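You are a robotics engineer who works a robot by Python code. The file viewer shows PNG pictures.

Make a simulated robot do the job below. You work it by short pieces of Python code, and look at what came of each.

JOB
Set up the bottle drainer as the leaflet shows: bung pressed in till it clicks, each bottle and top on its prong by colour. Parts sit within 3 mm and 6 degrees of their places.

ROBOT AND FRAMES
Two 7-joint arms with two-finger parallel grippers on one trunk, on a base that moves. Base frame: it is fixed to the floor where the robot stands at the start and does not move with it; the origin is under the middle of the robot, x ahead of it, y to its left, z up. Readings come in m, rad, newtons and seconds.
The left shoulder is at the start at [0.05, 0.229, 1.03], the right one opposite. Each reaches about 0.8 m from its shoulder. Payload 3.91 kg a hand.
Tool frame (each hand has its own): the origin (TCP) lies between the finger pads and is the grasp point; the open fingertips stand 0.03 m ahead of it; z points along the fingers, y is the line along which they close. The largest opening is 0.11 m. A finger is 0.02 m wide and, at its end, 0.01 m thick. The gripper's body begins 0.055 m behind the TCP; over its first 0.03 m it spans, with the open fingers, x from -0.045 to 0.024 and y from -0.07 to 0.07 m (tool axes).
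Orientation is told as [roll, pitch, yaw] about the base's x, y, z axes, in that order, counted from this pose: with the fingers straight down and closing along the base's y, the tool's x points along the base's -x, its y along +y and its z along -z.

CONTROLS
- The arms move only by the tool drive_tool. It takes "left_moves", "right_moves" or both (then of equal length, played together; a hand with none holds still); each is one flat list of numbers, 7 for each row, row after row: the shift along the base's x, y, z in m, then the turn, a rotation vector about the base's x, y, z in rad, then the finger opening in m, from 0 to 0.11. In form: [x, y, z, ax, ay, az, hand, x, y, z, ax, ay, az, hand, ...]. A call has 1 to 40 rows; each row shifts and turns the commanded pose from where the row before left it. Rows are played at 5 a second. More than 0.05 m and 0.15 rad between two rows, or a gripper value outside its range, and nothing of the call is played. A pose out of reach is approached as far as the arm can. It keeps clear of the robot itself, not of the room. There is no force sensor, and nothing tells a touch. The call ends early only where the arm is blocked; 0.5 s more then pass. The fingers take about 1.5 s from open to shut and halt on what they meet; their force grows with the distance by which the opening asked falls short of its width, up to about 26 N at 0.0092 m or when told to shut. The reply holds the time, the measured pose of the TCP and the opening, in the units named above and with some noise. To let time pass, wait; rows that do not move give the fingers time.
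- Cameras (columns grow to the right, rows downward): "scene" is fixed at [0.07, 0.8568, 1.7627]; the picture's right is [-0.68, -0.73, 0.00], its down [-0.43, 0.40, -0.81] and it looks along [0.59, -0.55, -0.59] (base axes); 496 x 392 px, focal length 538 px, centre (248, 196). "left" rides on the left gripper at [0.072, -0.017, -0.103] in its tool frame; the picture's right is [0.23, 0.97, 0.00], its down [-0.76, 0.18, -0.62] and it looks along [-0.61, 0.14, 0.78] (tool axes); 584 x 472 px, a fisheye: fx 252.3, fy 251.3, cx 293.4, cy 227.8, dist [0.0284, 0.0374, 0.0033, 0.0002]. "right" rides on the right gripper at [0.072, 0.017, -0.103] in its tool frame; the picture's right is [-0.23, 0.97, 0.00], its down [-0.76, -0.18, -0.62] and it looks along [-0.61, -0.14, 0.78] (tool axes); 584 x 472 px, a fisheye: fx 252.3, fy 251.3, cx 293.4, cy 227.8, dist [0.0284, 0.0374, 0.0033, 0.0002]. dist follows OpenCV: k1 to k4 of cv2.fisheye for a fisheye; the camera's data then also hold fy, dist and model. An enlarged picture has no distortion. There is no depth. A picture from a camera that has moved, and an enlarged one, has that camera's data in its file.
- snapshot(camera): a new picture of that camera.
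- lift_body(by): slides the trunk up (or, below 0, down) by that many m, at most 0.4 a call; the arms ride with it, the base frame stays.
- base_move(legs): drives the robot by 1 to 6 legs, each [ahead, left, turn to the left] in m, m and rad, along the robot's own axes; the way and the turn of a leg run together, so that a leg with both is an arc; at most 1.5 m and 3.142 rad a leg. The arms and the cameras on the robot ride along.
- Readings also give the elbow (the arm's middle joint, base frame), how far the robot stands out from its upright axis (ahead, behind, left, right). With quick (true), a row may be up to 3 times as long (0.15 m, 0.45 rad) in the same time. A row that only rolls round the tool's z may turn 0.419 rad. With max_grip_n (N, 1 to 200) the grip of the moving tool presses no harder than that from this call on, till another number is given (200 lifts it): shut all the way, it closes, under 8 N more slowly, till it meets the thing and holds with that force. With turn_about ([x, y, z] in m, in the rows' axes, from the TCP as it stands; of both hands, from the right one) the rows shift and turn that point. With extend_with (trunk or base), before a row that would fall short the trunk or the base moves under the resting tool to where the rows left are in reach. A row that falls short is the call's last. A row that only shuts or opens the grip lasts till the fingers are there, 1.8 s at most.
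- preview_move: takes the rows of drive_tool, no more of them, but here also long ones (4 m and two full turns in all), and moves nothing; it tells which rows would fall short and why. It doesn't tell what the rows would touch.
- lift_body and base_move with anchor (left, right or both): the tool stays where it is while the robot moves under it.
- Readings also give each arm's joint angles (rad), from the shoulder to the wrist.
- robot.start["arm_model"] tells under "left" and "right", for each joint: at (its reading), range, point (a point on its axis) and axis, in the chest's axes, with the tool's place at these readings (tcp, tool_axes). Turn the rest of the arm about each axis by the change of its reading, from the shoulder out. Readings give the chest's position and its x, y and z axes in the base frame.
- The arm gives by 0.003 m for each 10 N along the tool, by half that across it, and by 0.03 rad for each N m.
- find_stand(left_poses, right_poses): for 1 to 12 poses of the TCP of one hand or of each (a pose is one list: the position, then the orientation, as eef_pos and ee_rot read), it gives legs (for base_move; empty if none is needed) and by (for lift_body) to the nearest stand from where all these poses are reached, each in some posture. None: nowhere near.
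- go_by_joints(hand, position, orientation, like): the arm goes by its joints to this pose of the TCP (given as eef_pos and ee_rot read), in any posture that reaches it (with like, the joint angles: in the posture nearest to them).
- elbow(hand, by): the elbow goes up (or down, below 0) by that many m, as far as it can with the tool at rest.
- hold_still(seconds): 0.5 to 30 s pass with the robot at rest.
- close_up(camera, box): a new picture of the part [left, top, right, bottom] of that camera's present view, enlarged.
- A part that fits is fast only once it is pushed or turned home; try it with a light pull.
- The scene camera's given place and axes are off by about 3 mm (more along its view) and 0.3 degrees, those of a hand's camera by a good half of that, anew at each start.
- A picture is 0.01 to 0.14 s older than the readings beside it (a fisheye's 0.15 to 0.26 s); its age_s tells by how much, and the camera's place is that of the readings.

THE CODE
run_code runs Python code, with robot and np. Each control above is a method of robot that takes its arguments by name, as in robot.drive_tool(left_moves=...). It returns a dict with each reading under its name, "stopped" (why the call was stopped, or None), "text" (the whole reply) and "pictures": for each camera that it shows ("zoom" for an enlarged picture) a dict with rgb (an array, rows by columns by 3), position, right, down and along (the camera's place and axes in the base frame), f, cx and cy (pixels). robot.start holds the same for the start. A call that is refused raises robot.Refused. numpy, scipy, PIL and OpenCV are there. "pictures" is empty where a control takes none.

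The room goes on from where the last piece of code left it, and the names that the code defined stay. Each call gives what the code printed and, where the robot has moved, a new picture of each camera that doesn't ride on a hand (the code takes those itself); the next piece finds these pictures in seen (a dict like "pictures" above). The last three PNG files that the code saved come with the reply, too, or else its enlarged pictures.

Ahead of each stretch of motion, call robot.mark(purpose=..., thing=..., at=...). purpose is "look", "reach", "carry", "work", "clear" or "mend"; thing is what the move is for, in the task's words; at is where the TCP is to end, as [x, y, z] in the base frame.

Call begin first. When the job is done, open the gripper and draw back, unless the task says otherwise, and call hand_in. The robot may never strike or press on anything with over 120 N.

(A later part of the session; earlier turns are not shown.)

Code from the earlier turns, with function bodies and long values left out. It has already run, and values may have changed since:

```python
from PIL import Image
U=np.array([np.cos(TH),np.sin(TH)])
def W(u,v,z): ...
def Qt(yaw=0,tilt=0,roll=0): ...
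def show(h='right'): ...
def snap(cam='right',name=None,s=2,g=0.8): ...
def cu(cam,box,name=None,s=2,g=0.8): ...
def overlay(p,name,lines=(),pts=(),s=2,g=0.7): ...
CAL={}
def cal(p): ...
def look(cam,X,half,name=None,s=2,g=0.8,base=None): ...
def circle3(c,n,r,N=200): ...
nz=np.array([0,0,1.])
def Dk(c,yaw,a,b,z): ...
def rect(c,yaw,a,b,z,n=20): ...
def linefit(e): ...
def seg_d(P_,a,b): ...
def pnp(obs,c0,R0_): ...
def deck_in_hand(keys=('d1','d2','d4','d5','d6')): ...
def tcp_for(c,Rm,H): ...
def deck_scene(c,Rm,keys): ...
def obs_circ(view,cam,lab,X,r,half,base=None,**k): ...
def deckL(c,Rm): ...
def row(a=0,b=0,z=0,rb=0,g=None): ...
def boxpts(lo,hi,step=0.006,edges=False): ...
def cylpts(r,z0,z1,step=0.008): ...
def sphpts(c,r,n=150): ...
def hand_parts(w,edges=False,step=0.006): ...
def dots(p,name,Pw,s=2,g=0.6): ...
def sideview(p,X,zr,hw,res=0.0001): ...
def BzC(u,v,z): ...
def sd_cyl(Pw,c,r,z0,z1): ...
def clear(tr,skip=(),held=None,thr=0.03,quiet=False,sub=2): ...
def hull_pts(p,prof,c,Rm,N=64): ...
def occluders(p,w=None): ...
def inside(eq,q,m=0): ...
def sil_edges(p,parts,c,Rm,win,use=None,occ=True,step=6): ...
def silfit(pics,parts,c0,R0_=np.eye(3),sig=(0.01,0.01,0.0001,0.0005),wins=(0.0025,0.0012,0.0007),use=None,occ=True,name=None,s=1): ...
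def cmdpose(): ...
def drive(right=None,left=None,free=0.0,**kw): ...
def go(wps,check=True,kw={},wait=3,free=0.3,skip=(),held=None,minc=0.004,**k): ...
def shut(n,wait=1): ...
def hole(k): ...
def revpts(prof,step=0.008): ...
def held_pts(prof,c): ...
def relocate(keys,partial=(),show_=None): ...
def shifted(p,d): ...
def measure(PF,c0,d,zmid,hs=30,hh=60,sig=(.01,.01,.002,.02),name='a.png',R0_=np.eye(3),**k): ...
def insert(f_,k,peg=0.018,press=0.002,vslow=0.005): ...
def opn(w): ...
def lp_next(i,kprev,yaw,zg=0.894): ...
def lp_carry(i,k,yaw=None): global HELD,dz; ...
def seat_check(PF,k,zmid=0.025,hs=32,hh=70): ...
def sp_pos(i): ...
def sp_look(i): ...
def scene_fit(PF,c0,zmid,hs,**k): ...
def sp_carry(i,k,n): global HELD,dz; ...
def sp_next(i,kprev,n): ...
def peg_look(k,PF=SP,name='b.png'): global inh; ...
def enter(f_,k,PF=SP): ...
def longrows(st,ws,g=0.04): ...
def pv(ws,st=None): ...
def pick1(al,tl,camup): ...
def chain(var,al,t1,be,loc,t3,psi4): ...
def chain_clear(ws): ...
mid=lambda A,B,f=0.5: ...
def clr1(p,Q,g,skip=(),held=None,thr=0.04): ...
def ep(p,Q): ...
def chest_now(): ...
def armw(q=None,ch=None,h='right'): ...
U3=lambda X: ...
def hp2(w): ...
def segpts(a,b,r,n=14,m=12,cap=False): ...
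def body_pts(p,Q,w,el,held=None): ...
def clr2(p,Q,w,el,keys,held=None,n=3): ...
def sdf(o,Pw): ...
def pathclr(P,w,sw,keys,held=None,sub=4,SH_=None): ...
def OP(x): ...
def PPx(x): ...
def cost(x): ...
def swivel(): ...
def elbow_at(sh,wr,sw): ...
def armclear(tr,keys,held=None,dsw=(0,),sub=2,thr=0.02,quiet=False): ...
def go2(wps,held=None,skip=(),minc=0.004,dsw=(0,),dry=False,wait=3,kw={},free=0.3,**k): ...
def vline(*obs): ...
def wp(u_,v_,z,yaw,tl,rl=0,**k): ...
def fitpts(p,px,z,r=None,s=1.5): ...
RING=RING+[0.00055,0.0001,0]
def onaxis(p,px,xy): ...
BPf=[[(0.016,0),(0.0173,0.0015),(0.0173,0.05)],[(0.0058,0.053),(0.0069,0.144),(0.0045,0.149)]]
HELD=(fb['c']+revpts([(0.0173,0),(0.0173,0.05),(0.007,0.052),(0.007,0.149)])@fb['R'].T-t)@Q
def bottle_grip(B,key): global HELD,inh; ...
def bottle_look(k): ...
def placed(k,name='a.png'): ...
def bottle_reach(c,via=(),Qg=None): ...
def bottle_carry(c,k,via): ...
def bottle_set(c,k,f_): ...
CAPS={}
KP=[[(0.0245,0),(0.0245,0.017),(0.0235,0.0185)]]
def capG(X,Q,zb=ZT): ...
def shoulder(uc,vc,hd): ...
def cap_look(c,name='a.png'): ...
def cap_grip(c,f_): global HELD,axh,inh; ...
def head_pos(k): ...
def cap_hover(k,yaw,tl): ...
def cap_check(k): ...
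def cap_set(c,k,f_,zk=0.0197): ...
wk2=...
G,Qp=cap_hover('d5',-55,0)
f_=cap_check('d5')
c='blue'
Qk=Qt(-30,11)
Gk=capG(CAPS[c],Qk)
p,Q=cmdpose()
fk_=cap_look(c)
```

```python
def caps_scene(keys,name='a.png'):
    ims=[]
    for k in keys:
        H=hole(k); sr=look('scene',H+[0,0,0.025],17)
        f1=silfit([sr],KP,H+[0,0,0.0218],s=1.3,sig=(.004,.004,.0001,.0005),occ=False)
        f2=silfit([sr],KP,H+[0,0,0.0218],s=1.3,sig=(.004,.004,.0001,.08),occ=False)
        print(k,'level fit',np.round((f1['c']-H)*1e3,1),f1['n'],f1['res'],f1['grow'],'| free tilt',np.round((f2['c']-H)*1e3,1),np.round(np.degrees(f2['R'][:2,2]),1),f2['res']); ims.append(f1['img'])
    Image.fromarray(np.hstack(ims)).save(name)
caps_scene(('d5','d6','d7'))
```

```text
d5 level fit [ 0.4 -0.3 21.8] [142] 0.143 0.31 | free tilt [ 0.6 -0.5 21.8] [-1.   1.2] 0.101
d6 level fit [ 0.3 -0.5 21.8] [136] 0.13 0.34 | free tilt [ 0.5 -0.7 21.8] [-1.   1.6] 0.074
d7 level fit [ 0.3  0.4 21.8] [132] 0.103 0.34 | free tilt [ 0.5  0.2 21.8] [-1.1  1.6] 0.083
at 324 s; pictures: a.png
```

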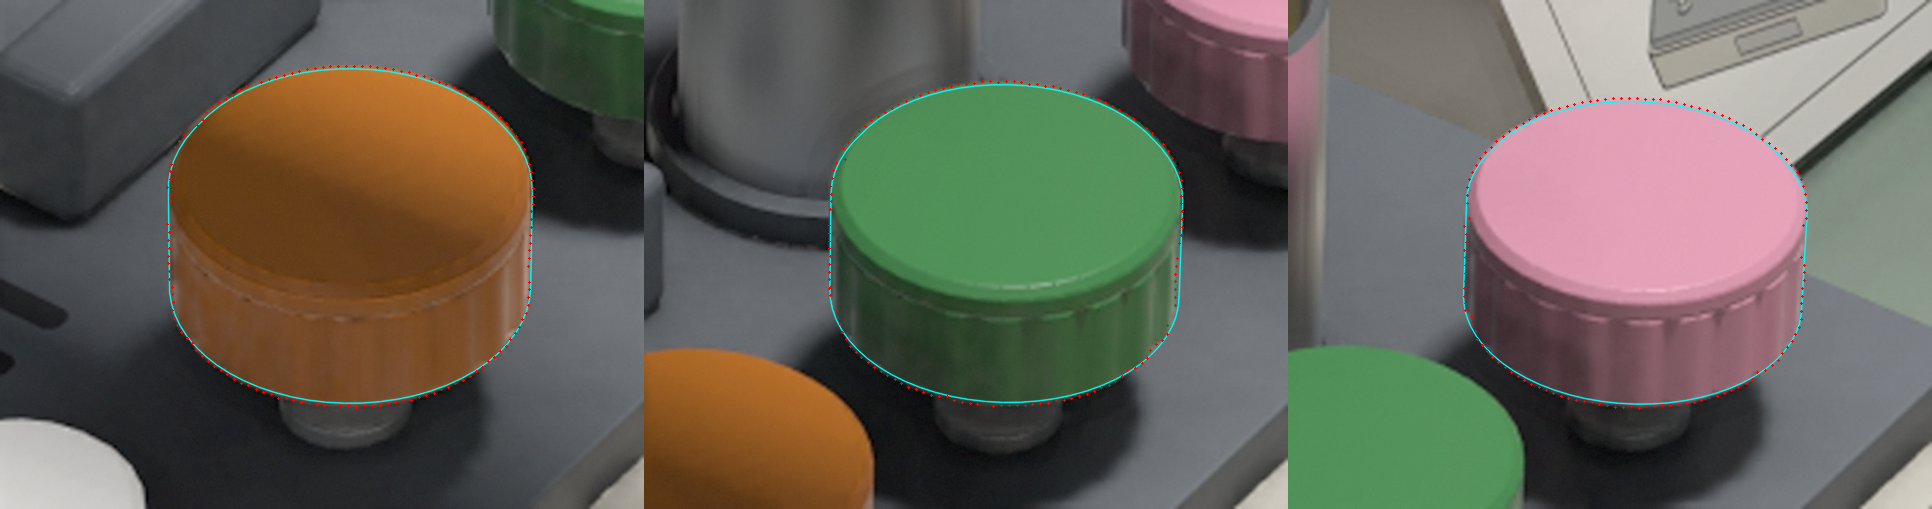

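```python
cap_grip('blue',fk_)
p,Q=cmdpose(); G,Qp=cap_hover('d4',-70,11)
robot.mark(purpose='carry',thing='blue top',at=list(map(float,G-[0,0,0.023])))
go2([dict(p=p+[0,0,0.045]-0.01*np.r_[U,0],v=0.022,b=0.025),dict(p=W(0.30,-0.115,0.955),Q=Qt(-55,11),b=0.07),dict(p=G+[0,0,0.022],Q=Qp,b=0.016),dict(p=G,v=0.018)],held=HELD,skip=('table',),minc=0.008,dsw=(0,15)); show()
f_=cap_check('d4')
```

```text
arm clearance {'cap_blue': (0.0069, 'fing', 2)} swivel 85 rows 3
right t 326.5 p [1.0375 0.385  0.8351] uv [ 0.471  -0.0826] rpy [ 0.005 -0.195 -0.372] w 0.0479 q [ 1.09  0.76 -1.49  0.82 -1.87  1.15 -1.53] elb [ 0.276 -0.283  1.145] chest [0.3713, 0.1229, 1.2534]
in hand [ 0.0023 -0.0001  0.0344] [-1.3137  0.1659] [122] 0.053 0.29
arm clearance {'Ld4': (0.0112, 'held', 12)} swivel 84 rows 12
right t 329.6 p [0.8182 0.2146 0.9271] uv [ 0.2282 -0.2175] rpy [-0.006 -0.188 -1.064] w 0.0479 q [ 1.03  1.38 -1.52  2.21 -1.97  1.44 -0.1 ] elb [ 0.269 -0.461  1.214] chest [0.3714, 0.1229, 1.2533]
cap-hole [-1.1 -0.5 44.6] tilt [0.6518 2.3066] [128, 62] 0.118 0.07 in hand [ 0.0027 -0.0001  0.0337]
at 330 s; pictures: scene, c.png, b.png, a.png
```

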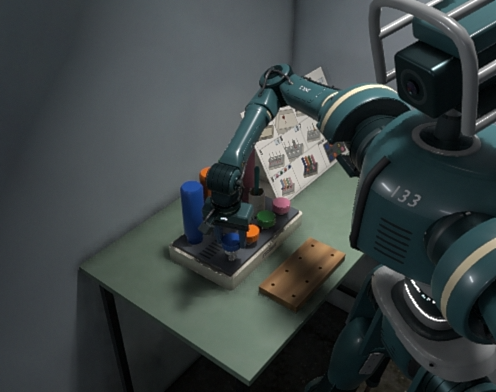

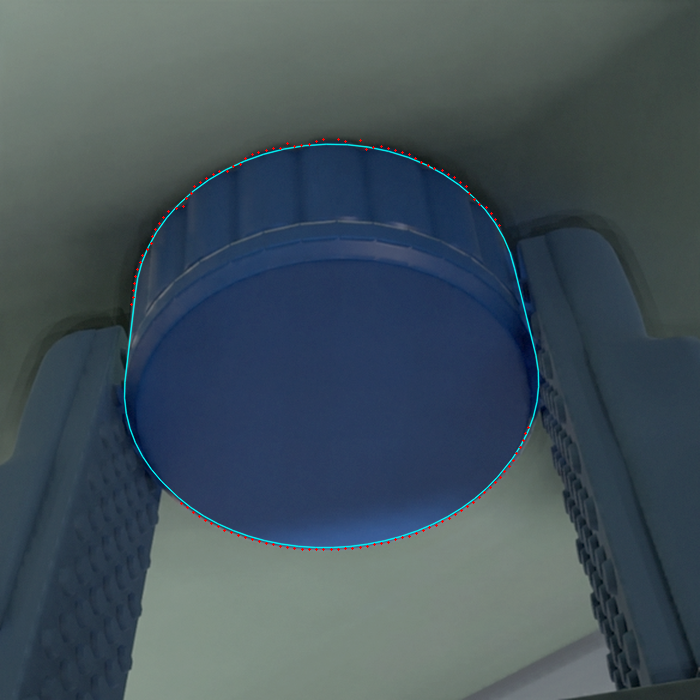

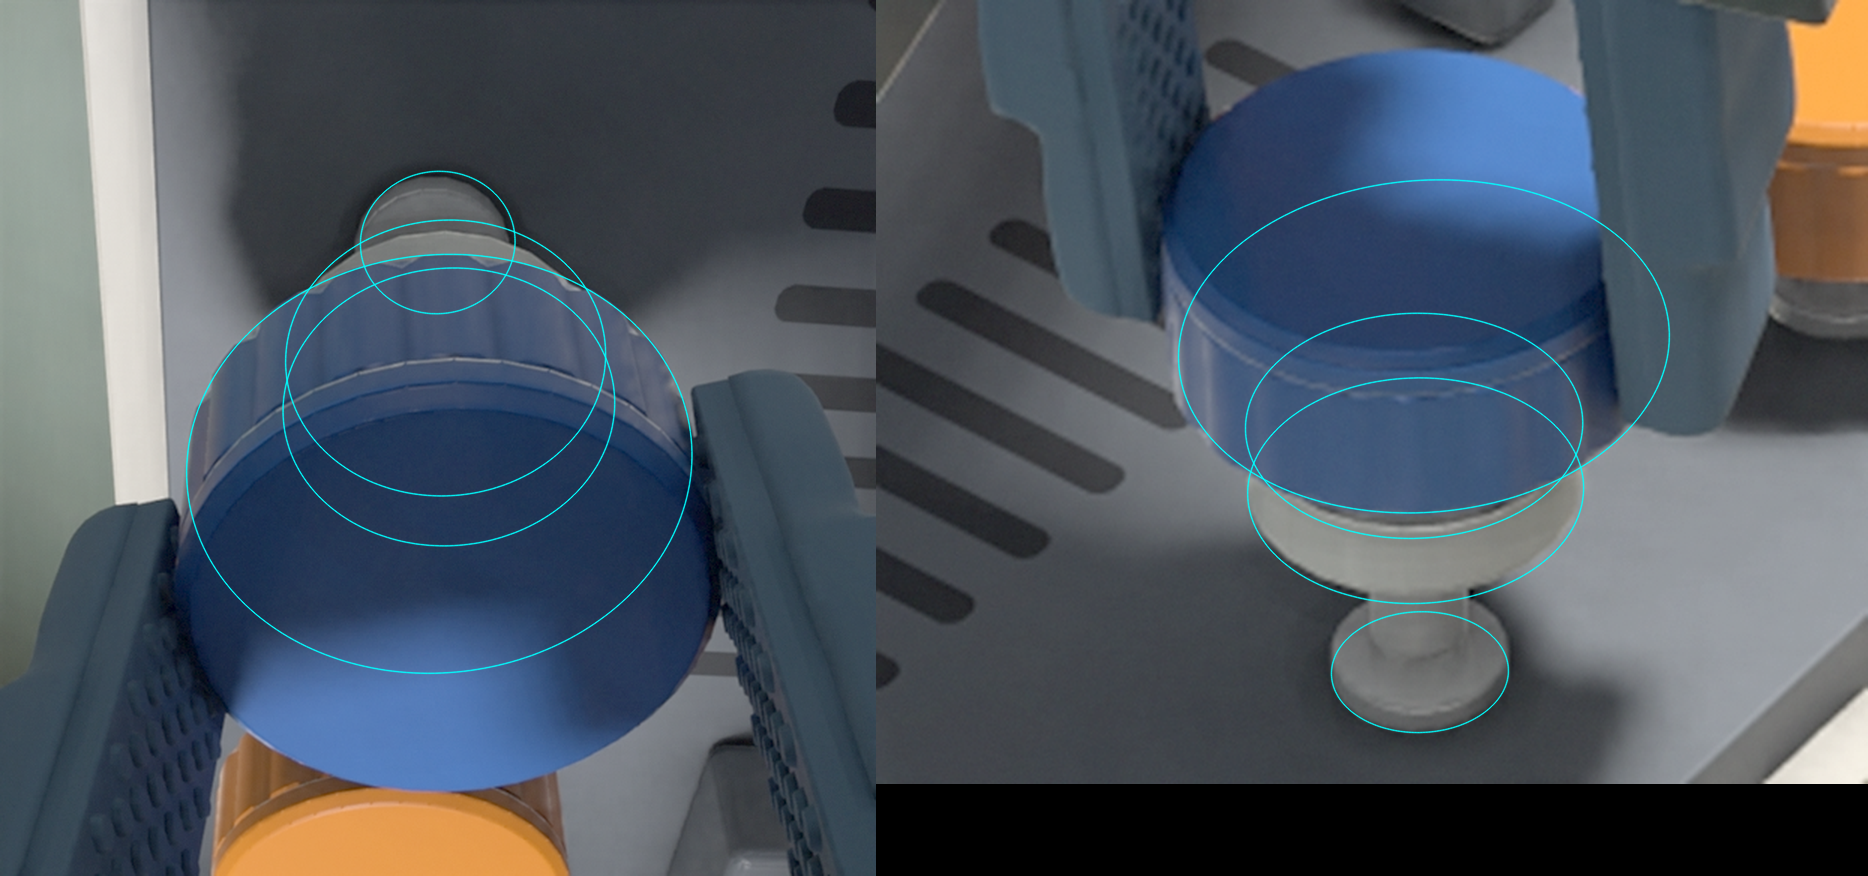

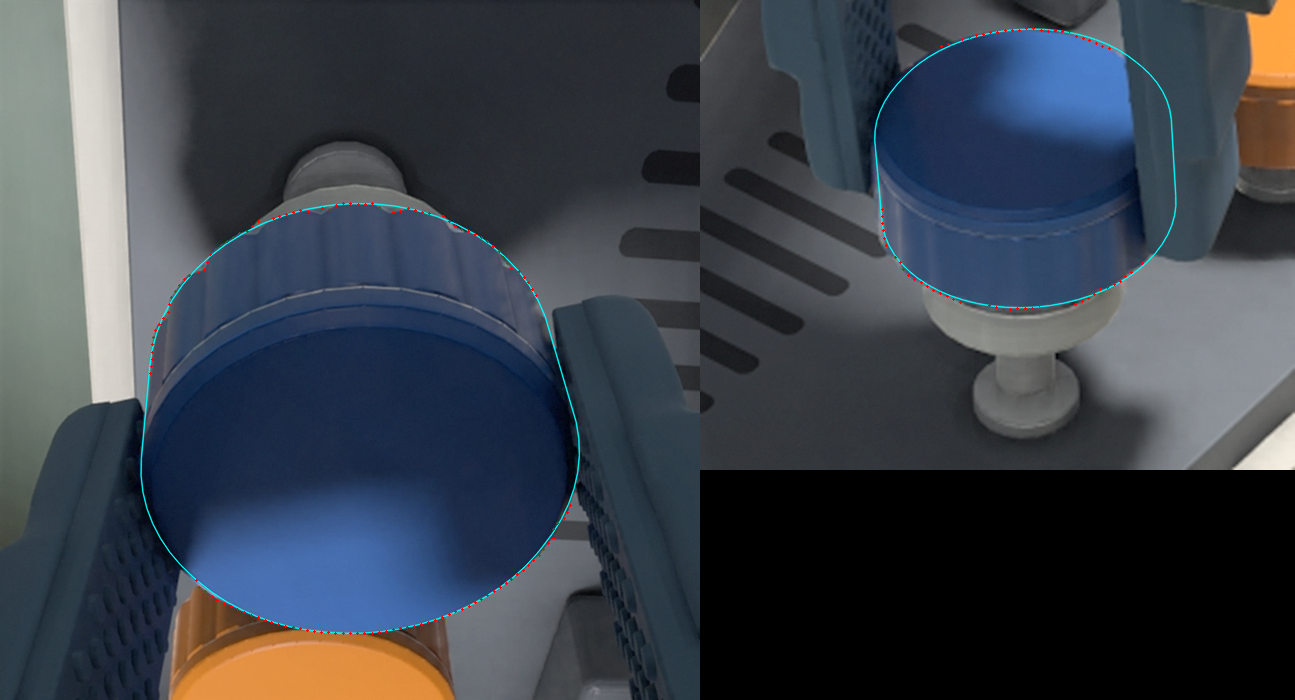

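```python
f_['c']=f_['c']+[0.0006,0.0003,0]
f3=cap_set('blue','d4',f_,zk=0.0215)
p,Q=cmdpose(); end=W(0.15,-0.10,1.05)
robot.mark(purpose='clear',thing='bottle drainer',at=list(map(float,end)))
go2([dict(p=p-0.05*Q[:,2],v=0.022,b=0.02),dict(p=end,Q=Qt(-55,20),g=0.09)],minc=0.003); show()
caps_scene(('d4','d5','d6','d7'),'a.png')
S_=cal(cu('scene',[160,130,330,295],'b.png',2.5,0.8)); R_=snap('right','c.png',2,0.7)
```

```text
went [  0.6   1.2 -22.1] of [  0.8435   0.0447 -23.1433] short [-0.541   0.2402  0.9488]
cap-hole [-0.3 -0.1 21.8] tilt [0.7064 1.7533] [133, 71] 0.094 0.3 in hand [ 0.0024 -0.0002  0.0344]
free: cap-hole [-1.1  1.1 22.9] tilt [-0.2583  1.3992] [182, 99] 0.113 0.14
arm clearance {'Ld4': (0.0047, 'fing', 0)} swivel 80 rows 9
right t 334.3 p [0.7219 0.319  1.0494] uv [ 0.149  -0.0996] rpy [ 0.004 -0.352 -0.805] w 0.0896 q [ 1.52  0.83 -1.61  2.19 -1.61  1.87  0.11] elb [ 0.295 -0.286  1.243] chest [0.3725, 0.122, 1.2554]
d4 level fit [-0.1  0.5 21.8] [151] 0.114 0.3 | free tilt [-0.   0.4 21.8] [-0.9  0.6] 0.082
d5 level fit [ 0.3 -0.3 21.8] [117] 0.188 0.19 | free tilt [ 0.5 -0.5 21.8] [-1.1  1.4] 0.129
d6 level fit [ 0.2 -0.5 21.8] [136] 0.114 0.36 | free tilt [ 0.5 -0.7 21.8] [-1.1  1.5] 0.075
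d7 level fit [ 0.3  0.5 21.8] [134] 0.114 0.33 | free tilt [ 0.5  0.2 21.8] [-1.1  1.6] 0.078
at 334 s; pictures: scene, b.png, c.png
```

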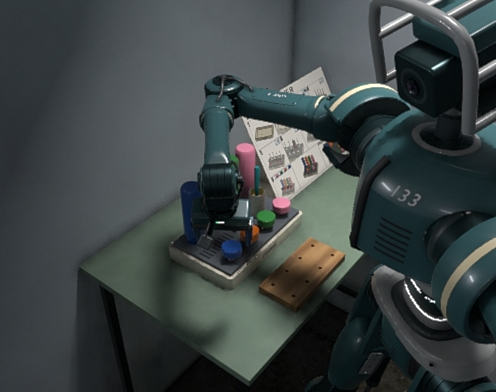

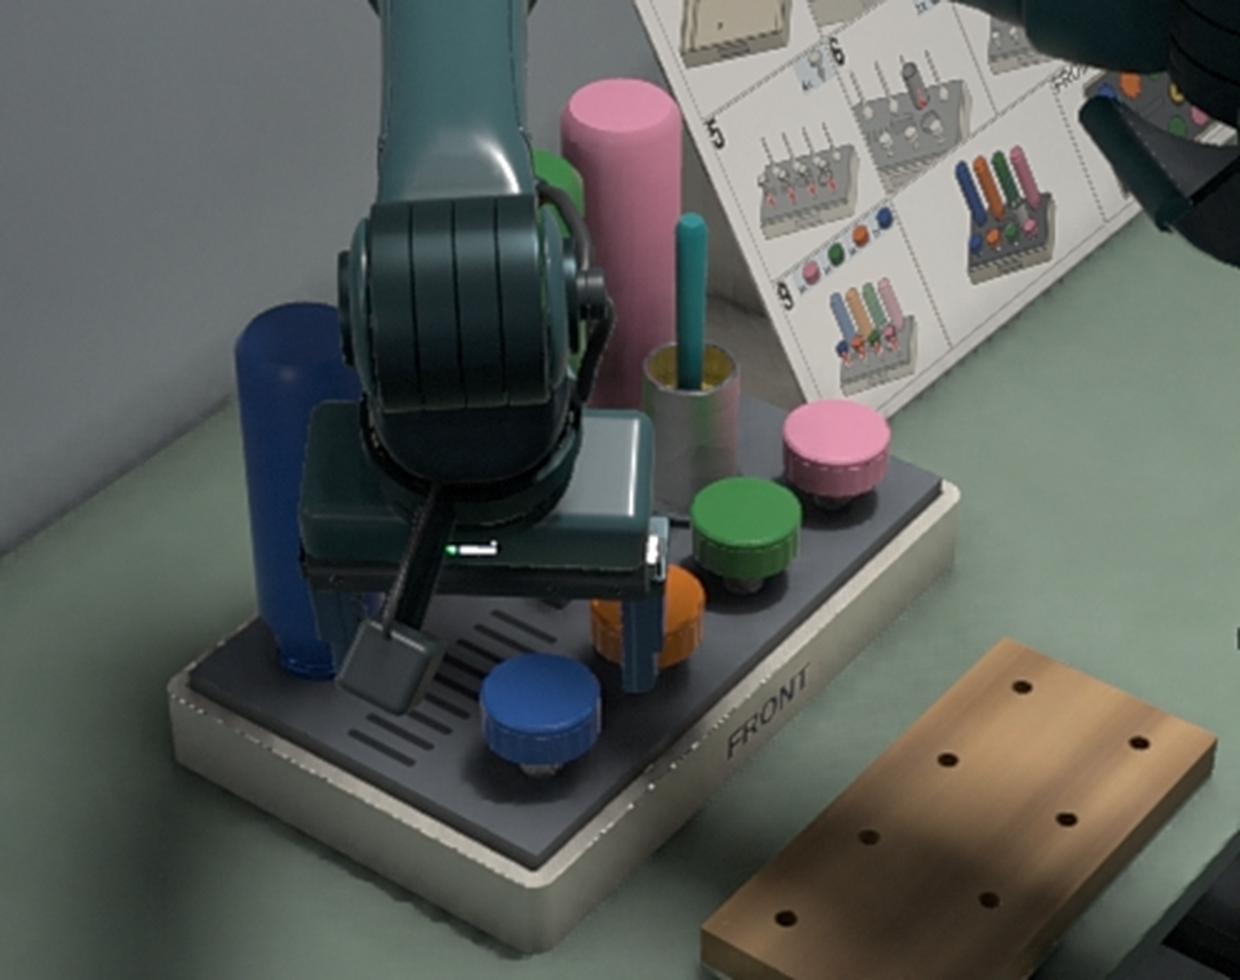

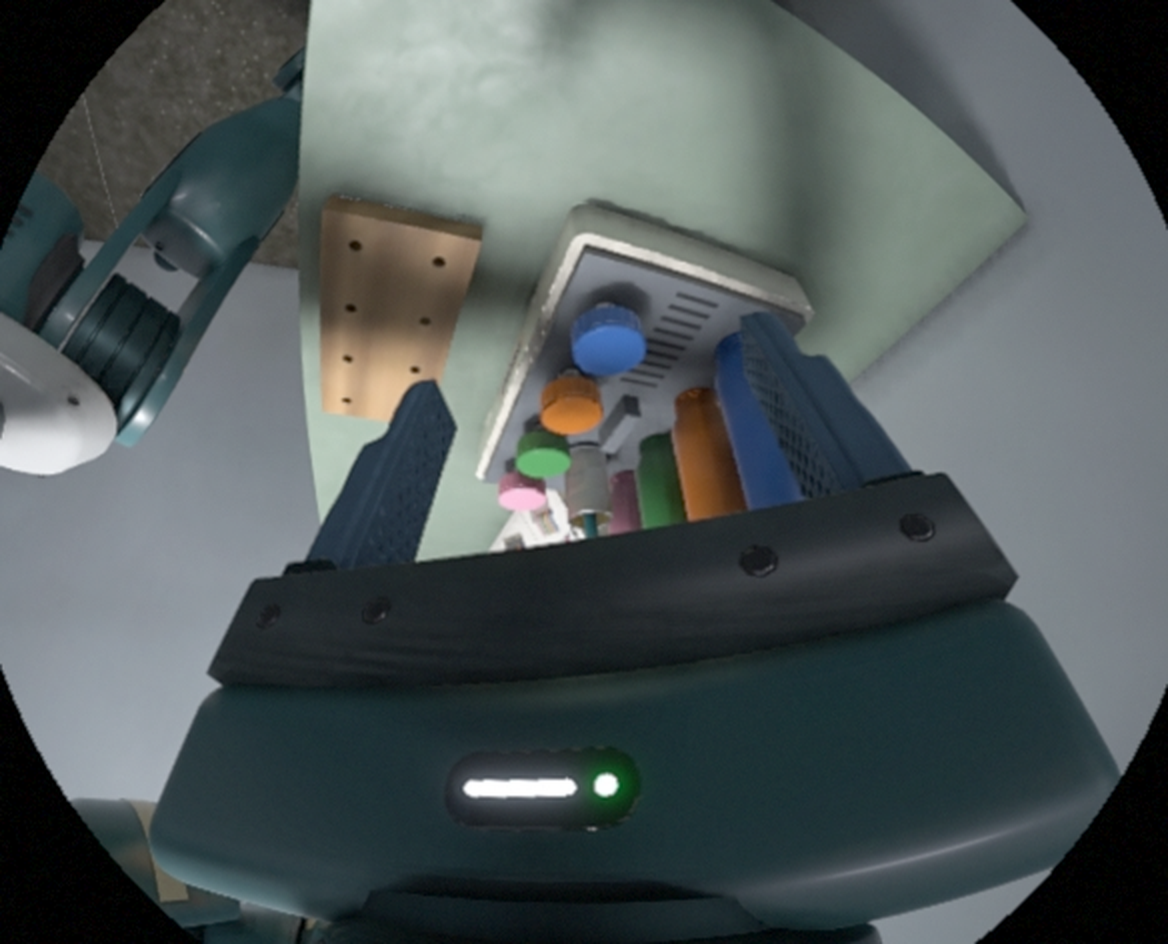

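```python
hz=look('right',hole('d1')+[-0.02,-0.02,0.03],55)
Ls=[]
for k in ('d0','d1','d2','d3'):
    Ls+=[circle3(hole(k),nz,0.0195),circle3(hole(k)+[0,0,0.031],nz,0.0275)]
Ls+=[circle3(RING+[0,0,0.074],nz,0.022),circle3(RING,nz,0.0267)]
for k in ('d4','d5','d6','d7'): Ls.append(circle3(hole(k)+[0,0,0.0403],nz,0.0235))
_a=overlay(hz,'a.png',Ls,s=2.2,g=0.6)
L2=[circle3(hole(k)+[0,0,0.170],nz,0.0228) for k in ('d0','d1','d2','d3')]+[circle3(RING+[0,0,0.074],nz,0.022),circle3(RING+[0,0,0.1535],nz,0.0045),circle3(hole('d0'),nz,0.0195)]
S2=cal(cu('scene',[165,125,305,255]))
_a=overlay(S2,'b.png',L2,[CAL['X'][k] for k in ('tBL','tFL','tFR')],s=3,g=0.7)
sl=look('scene',CAL['X']['leafTL'],12); _a=overlay(sl,'c.png',[],[CAL['X']['leafTL']],s=1.2)
fb=silfit([look('scene',RING+[0,0,0.11],30)],BPf[1:],RING+[0,0,0.0045],sig=(.002,.002,.001,.05),s=1); print('brush',(fb['c']-RING)*1e3,np.degrees(fb['R'][:2,2]),fb['n'],fb['res'])
```

```text
brush [0.103  0.1085 4.508 ] [-0.1565  0.3653] [86] 0.164
at 334 s; pictures: a.png, b.png, c.png
```

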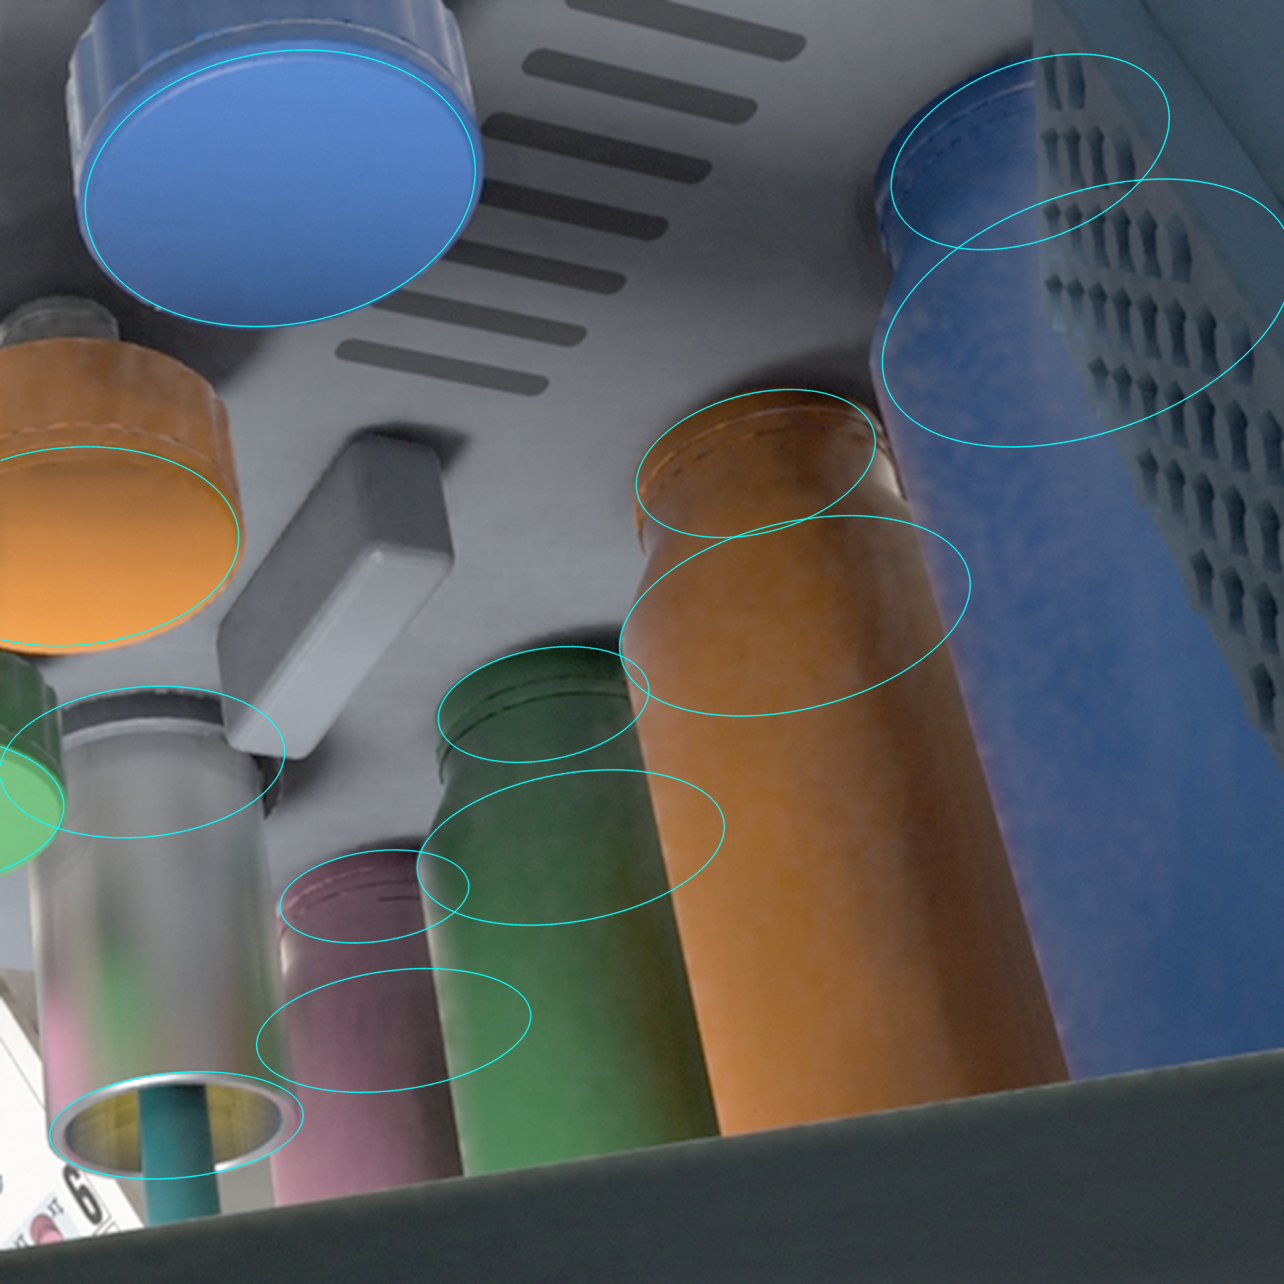

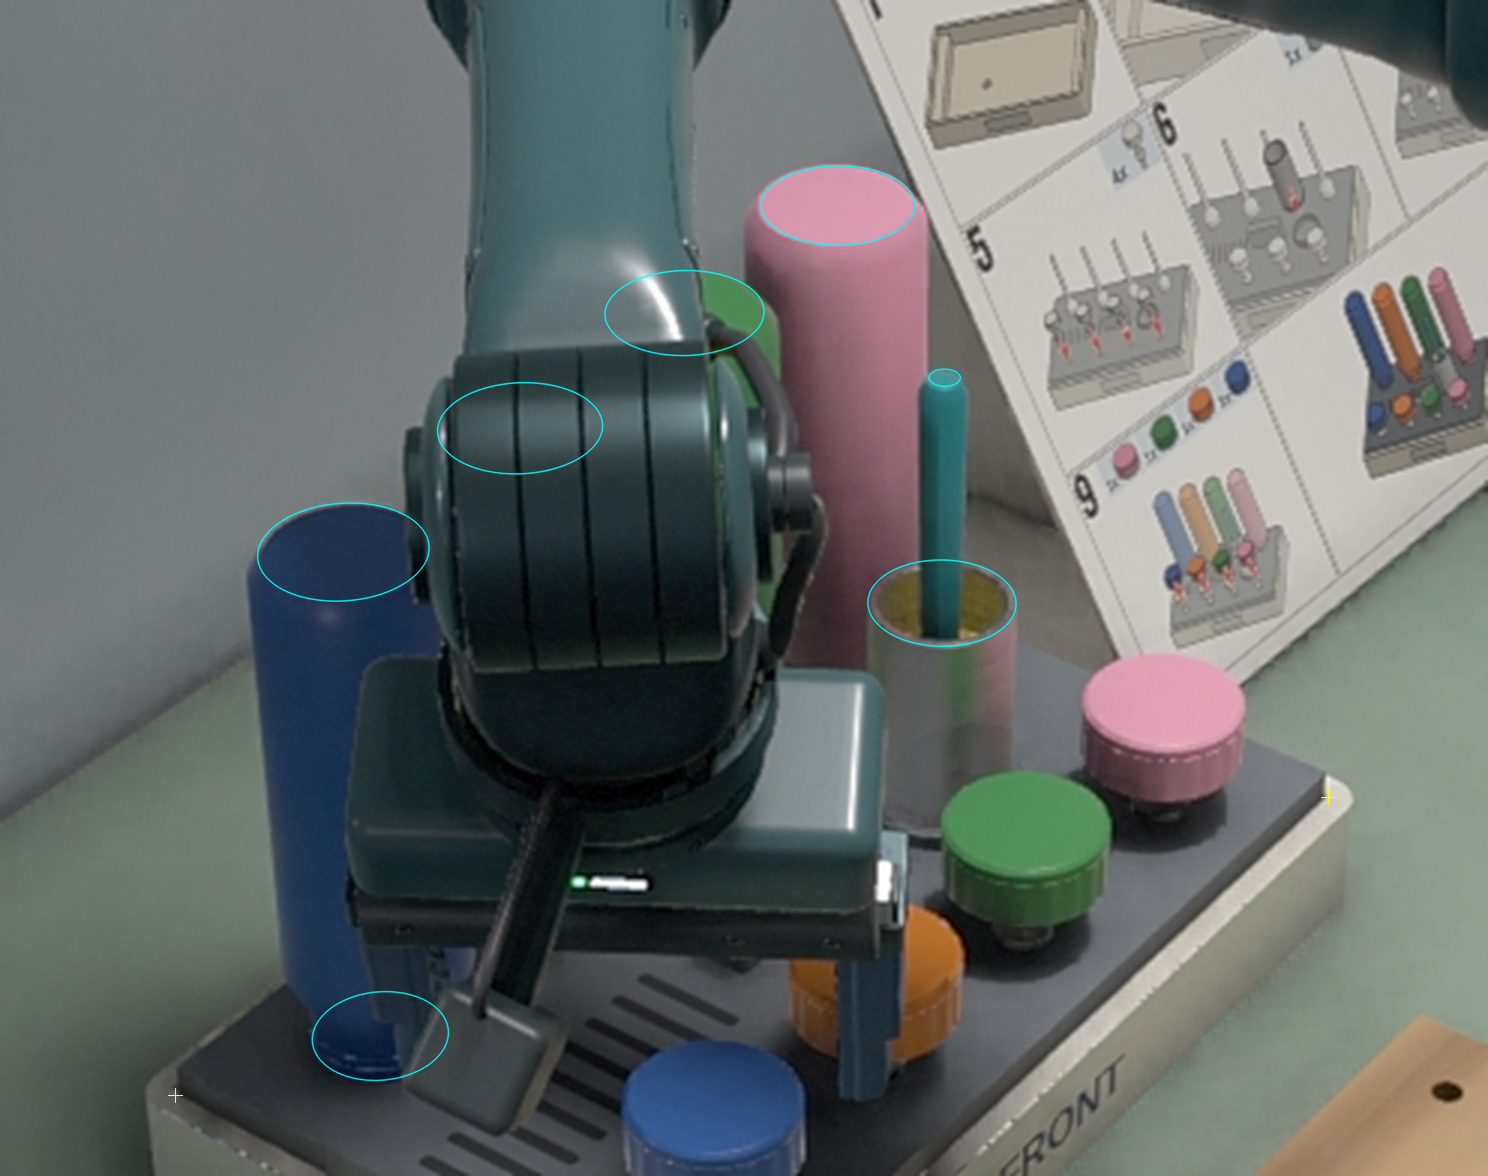

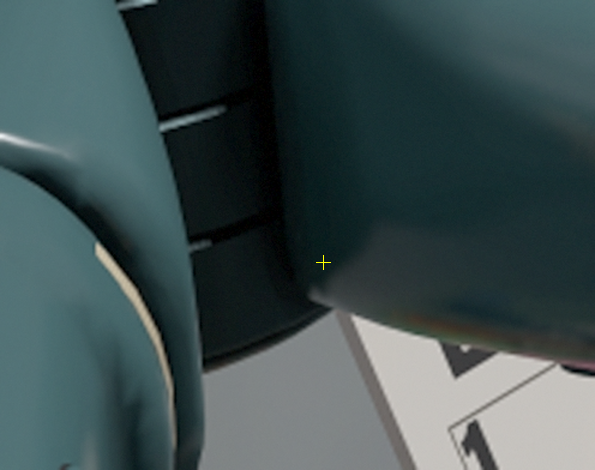

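Request:
hand_in()

```text
Handed in.
```

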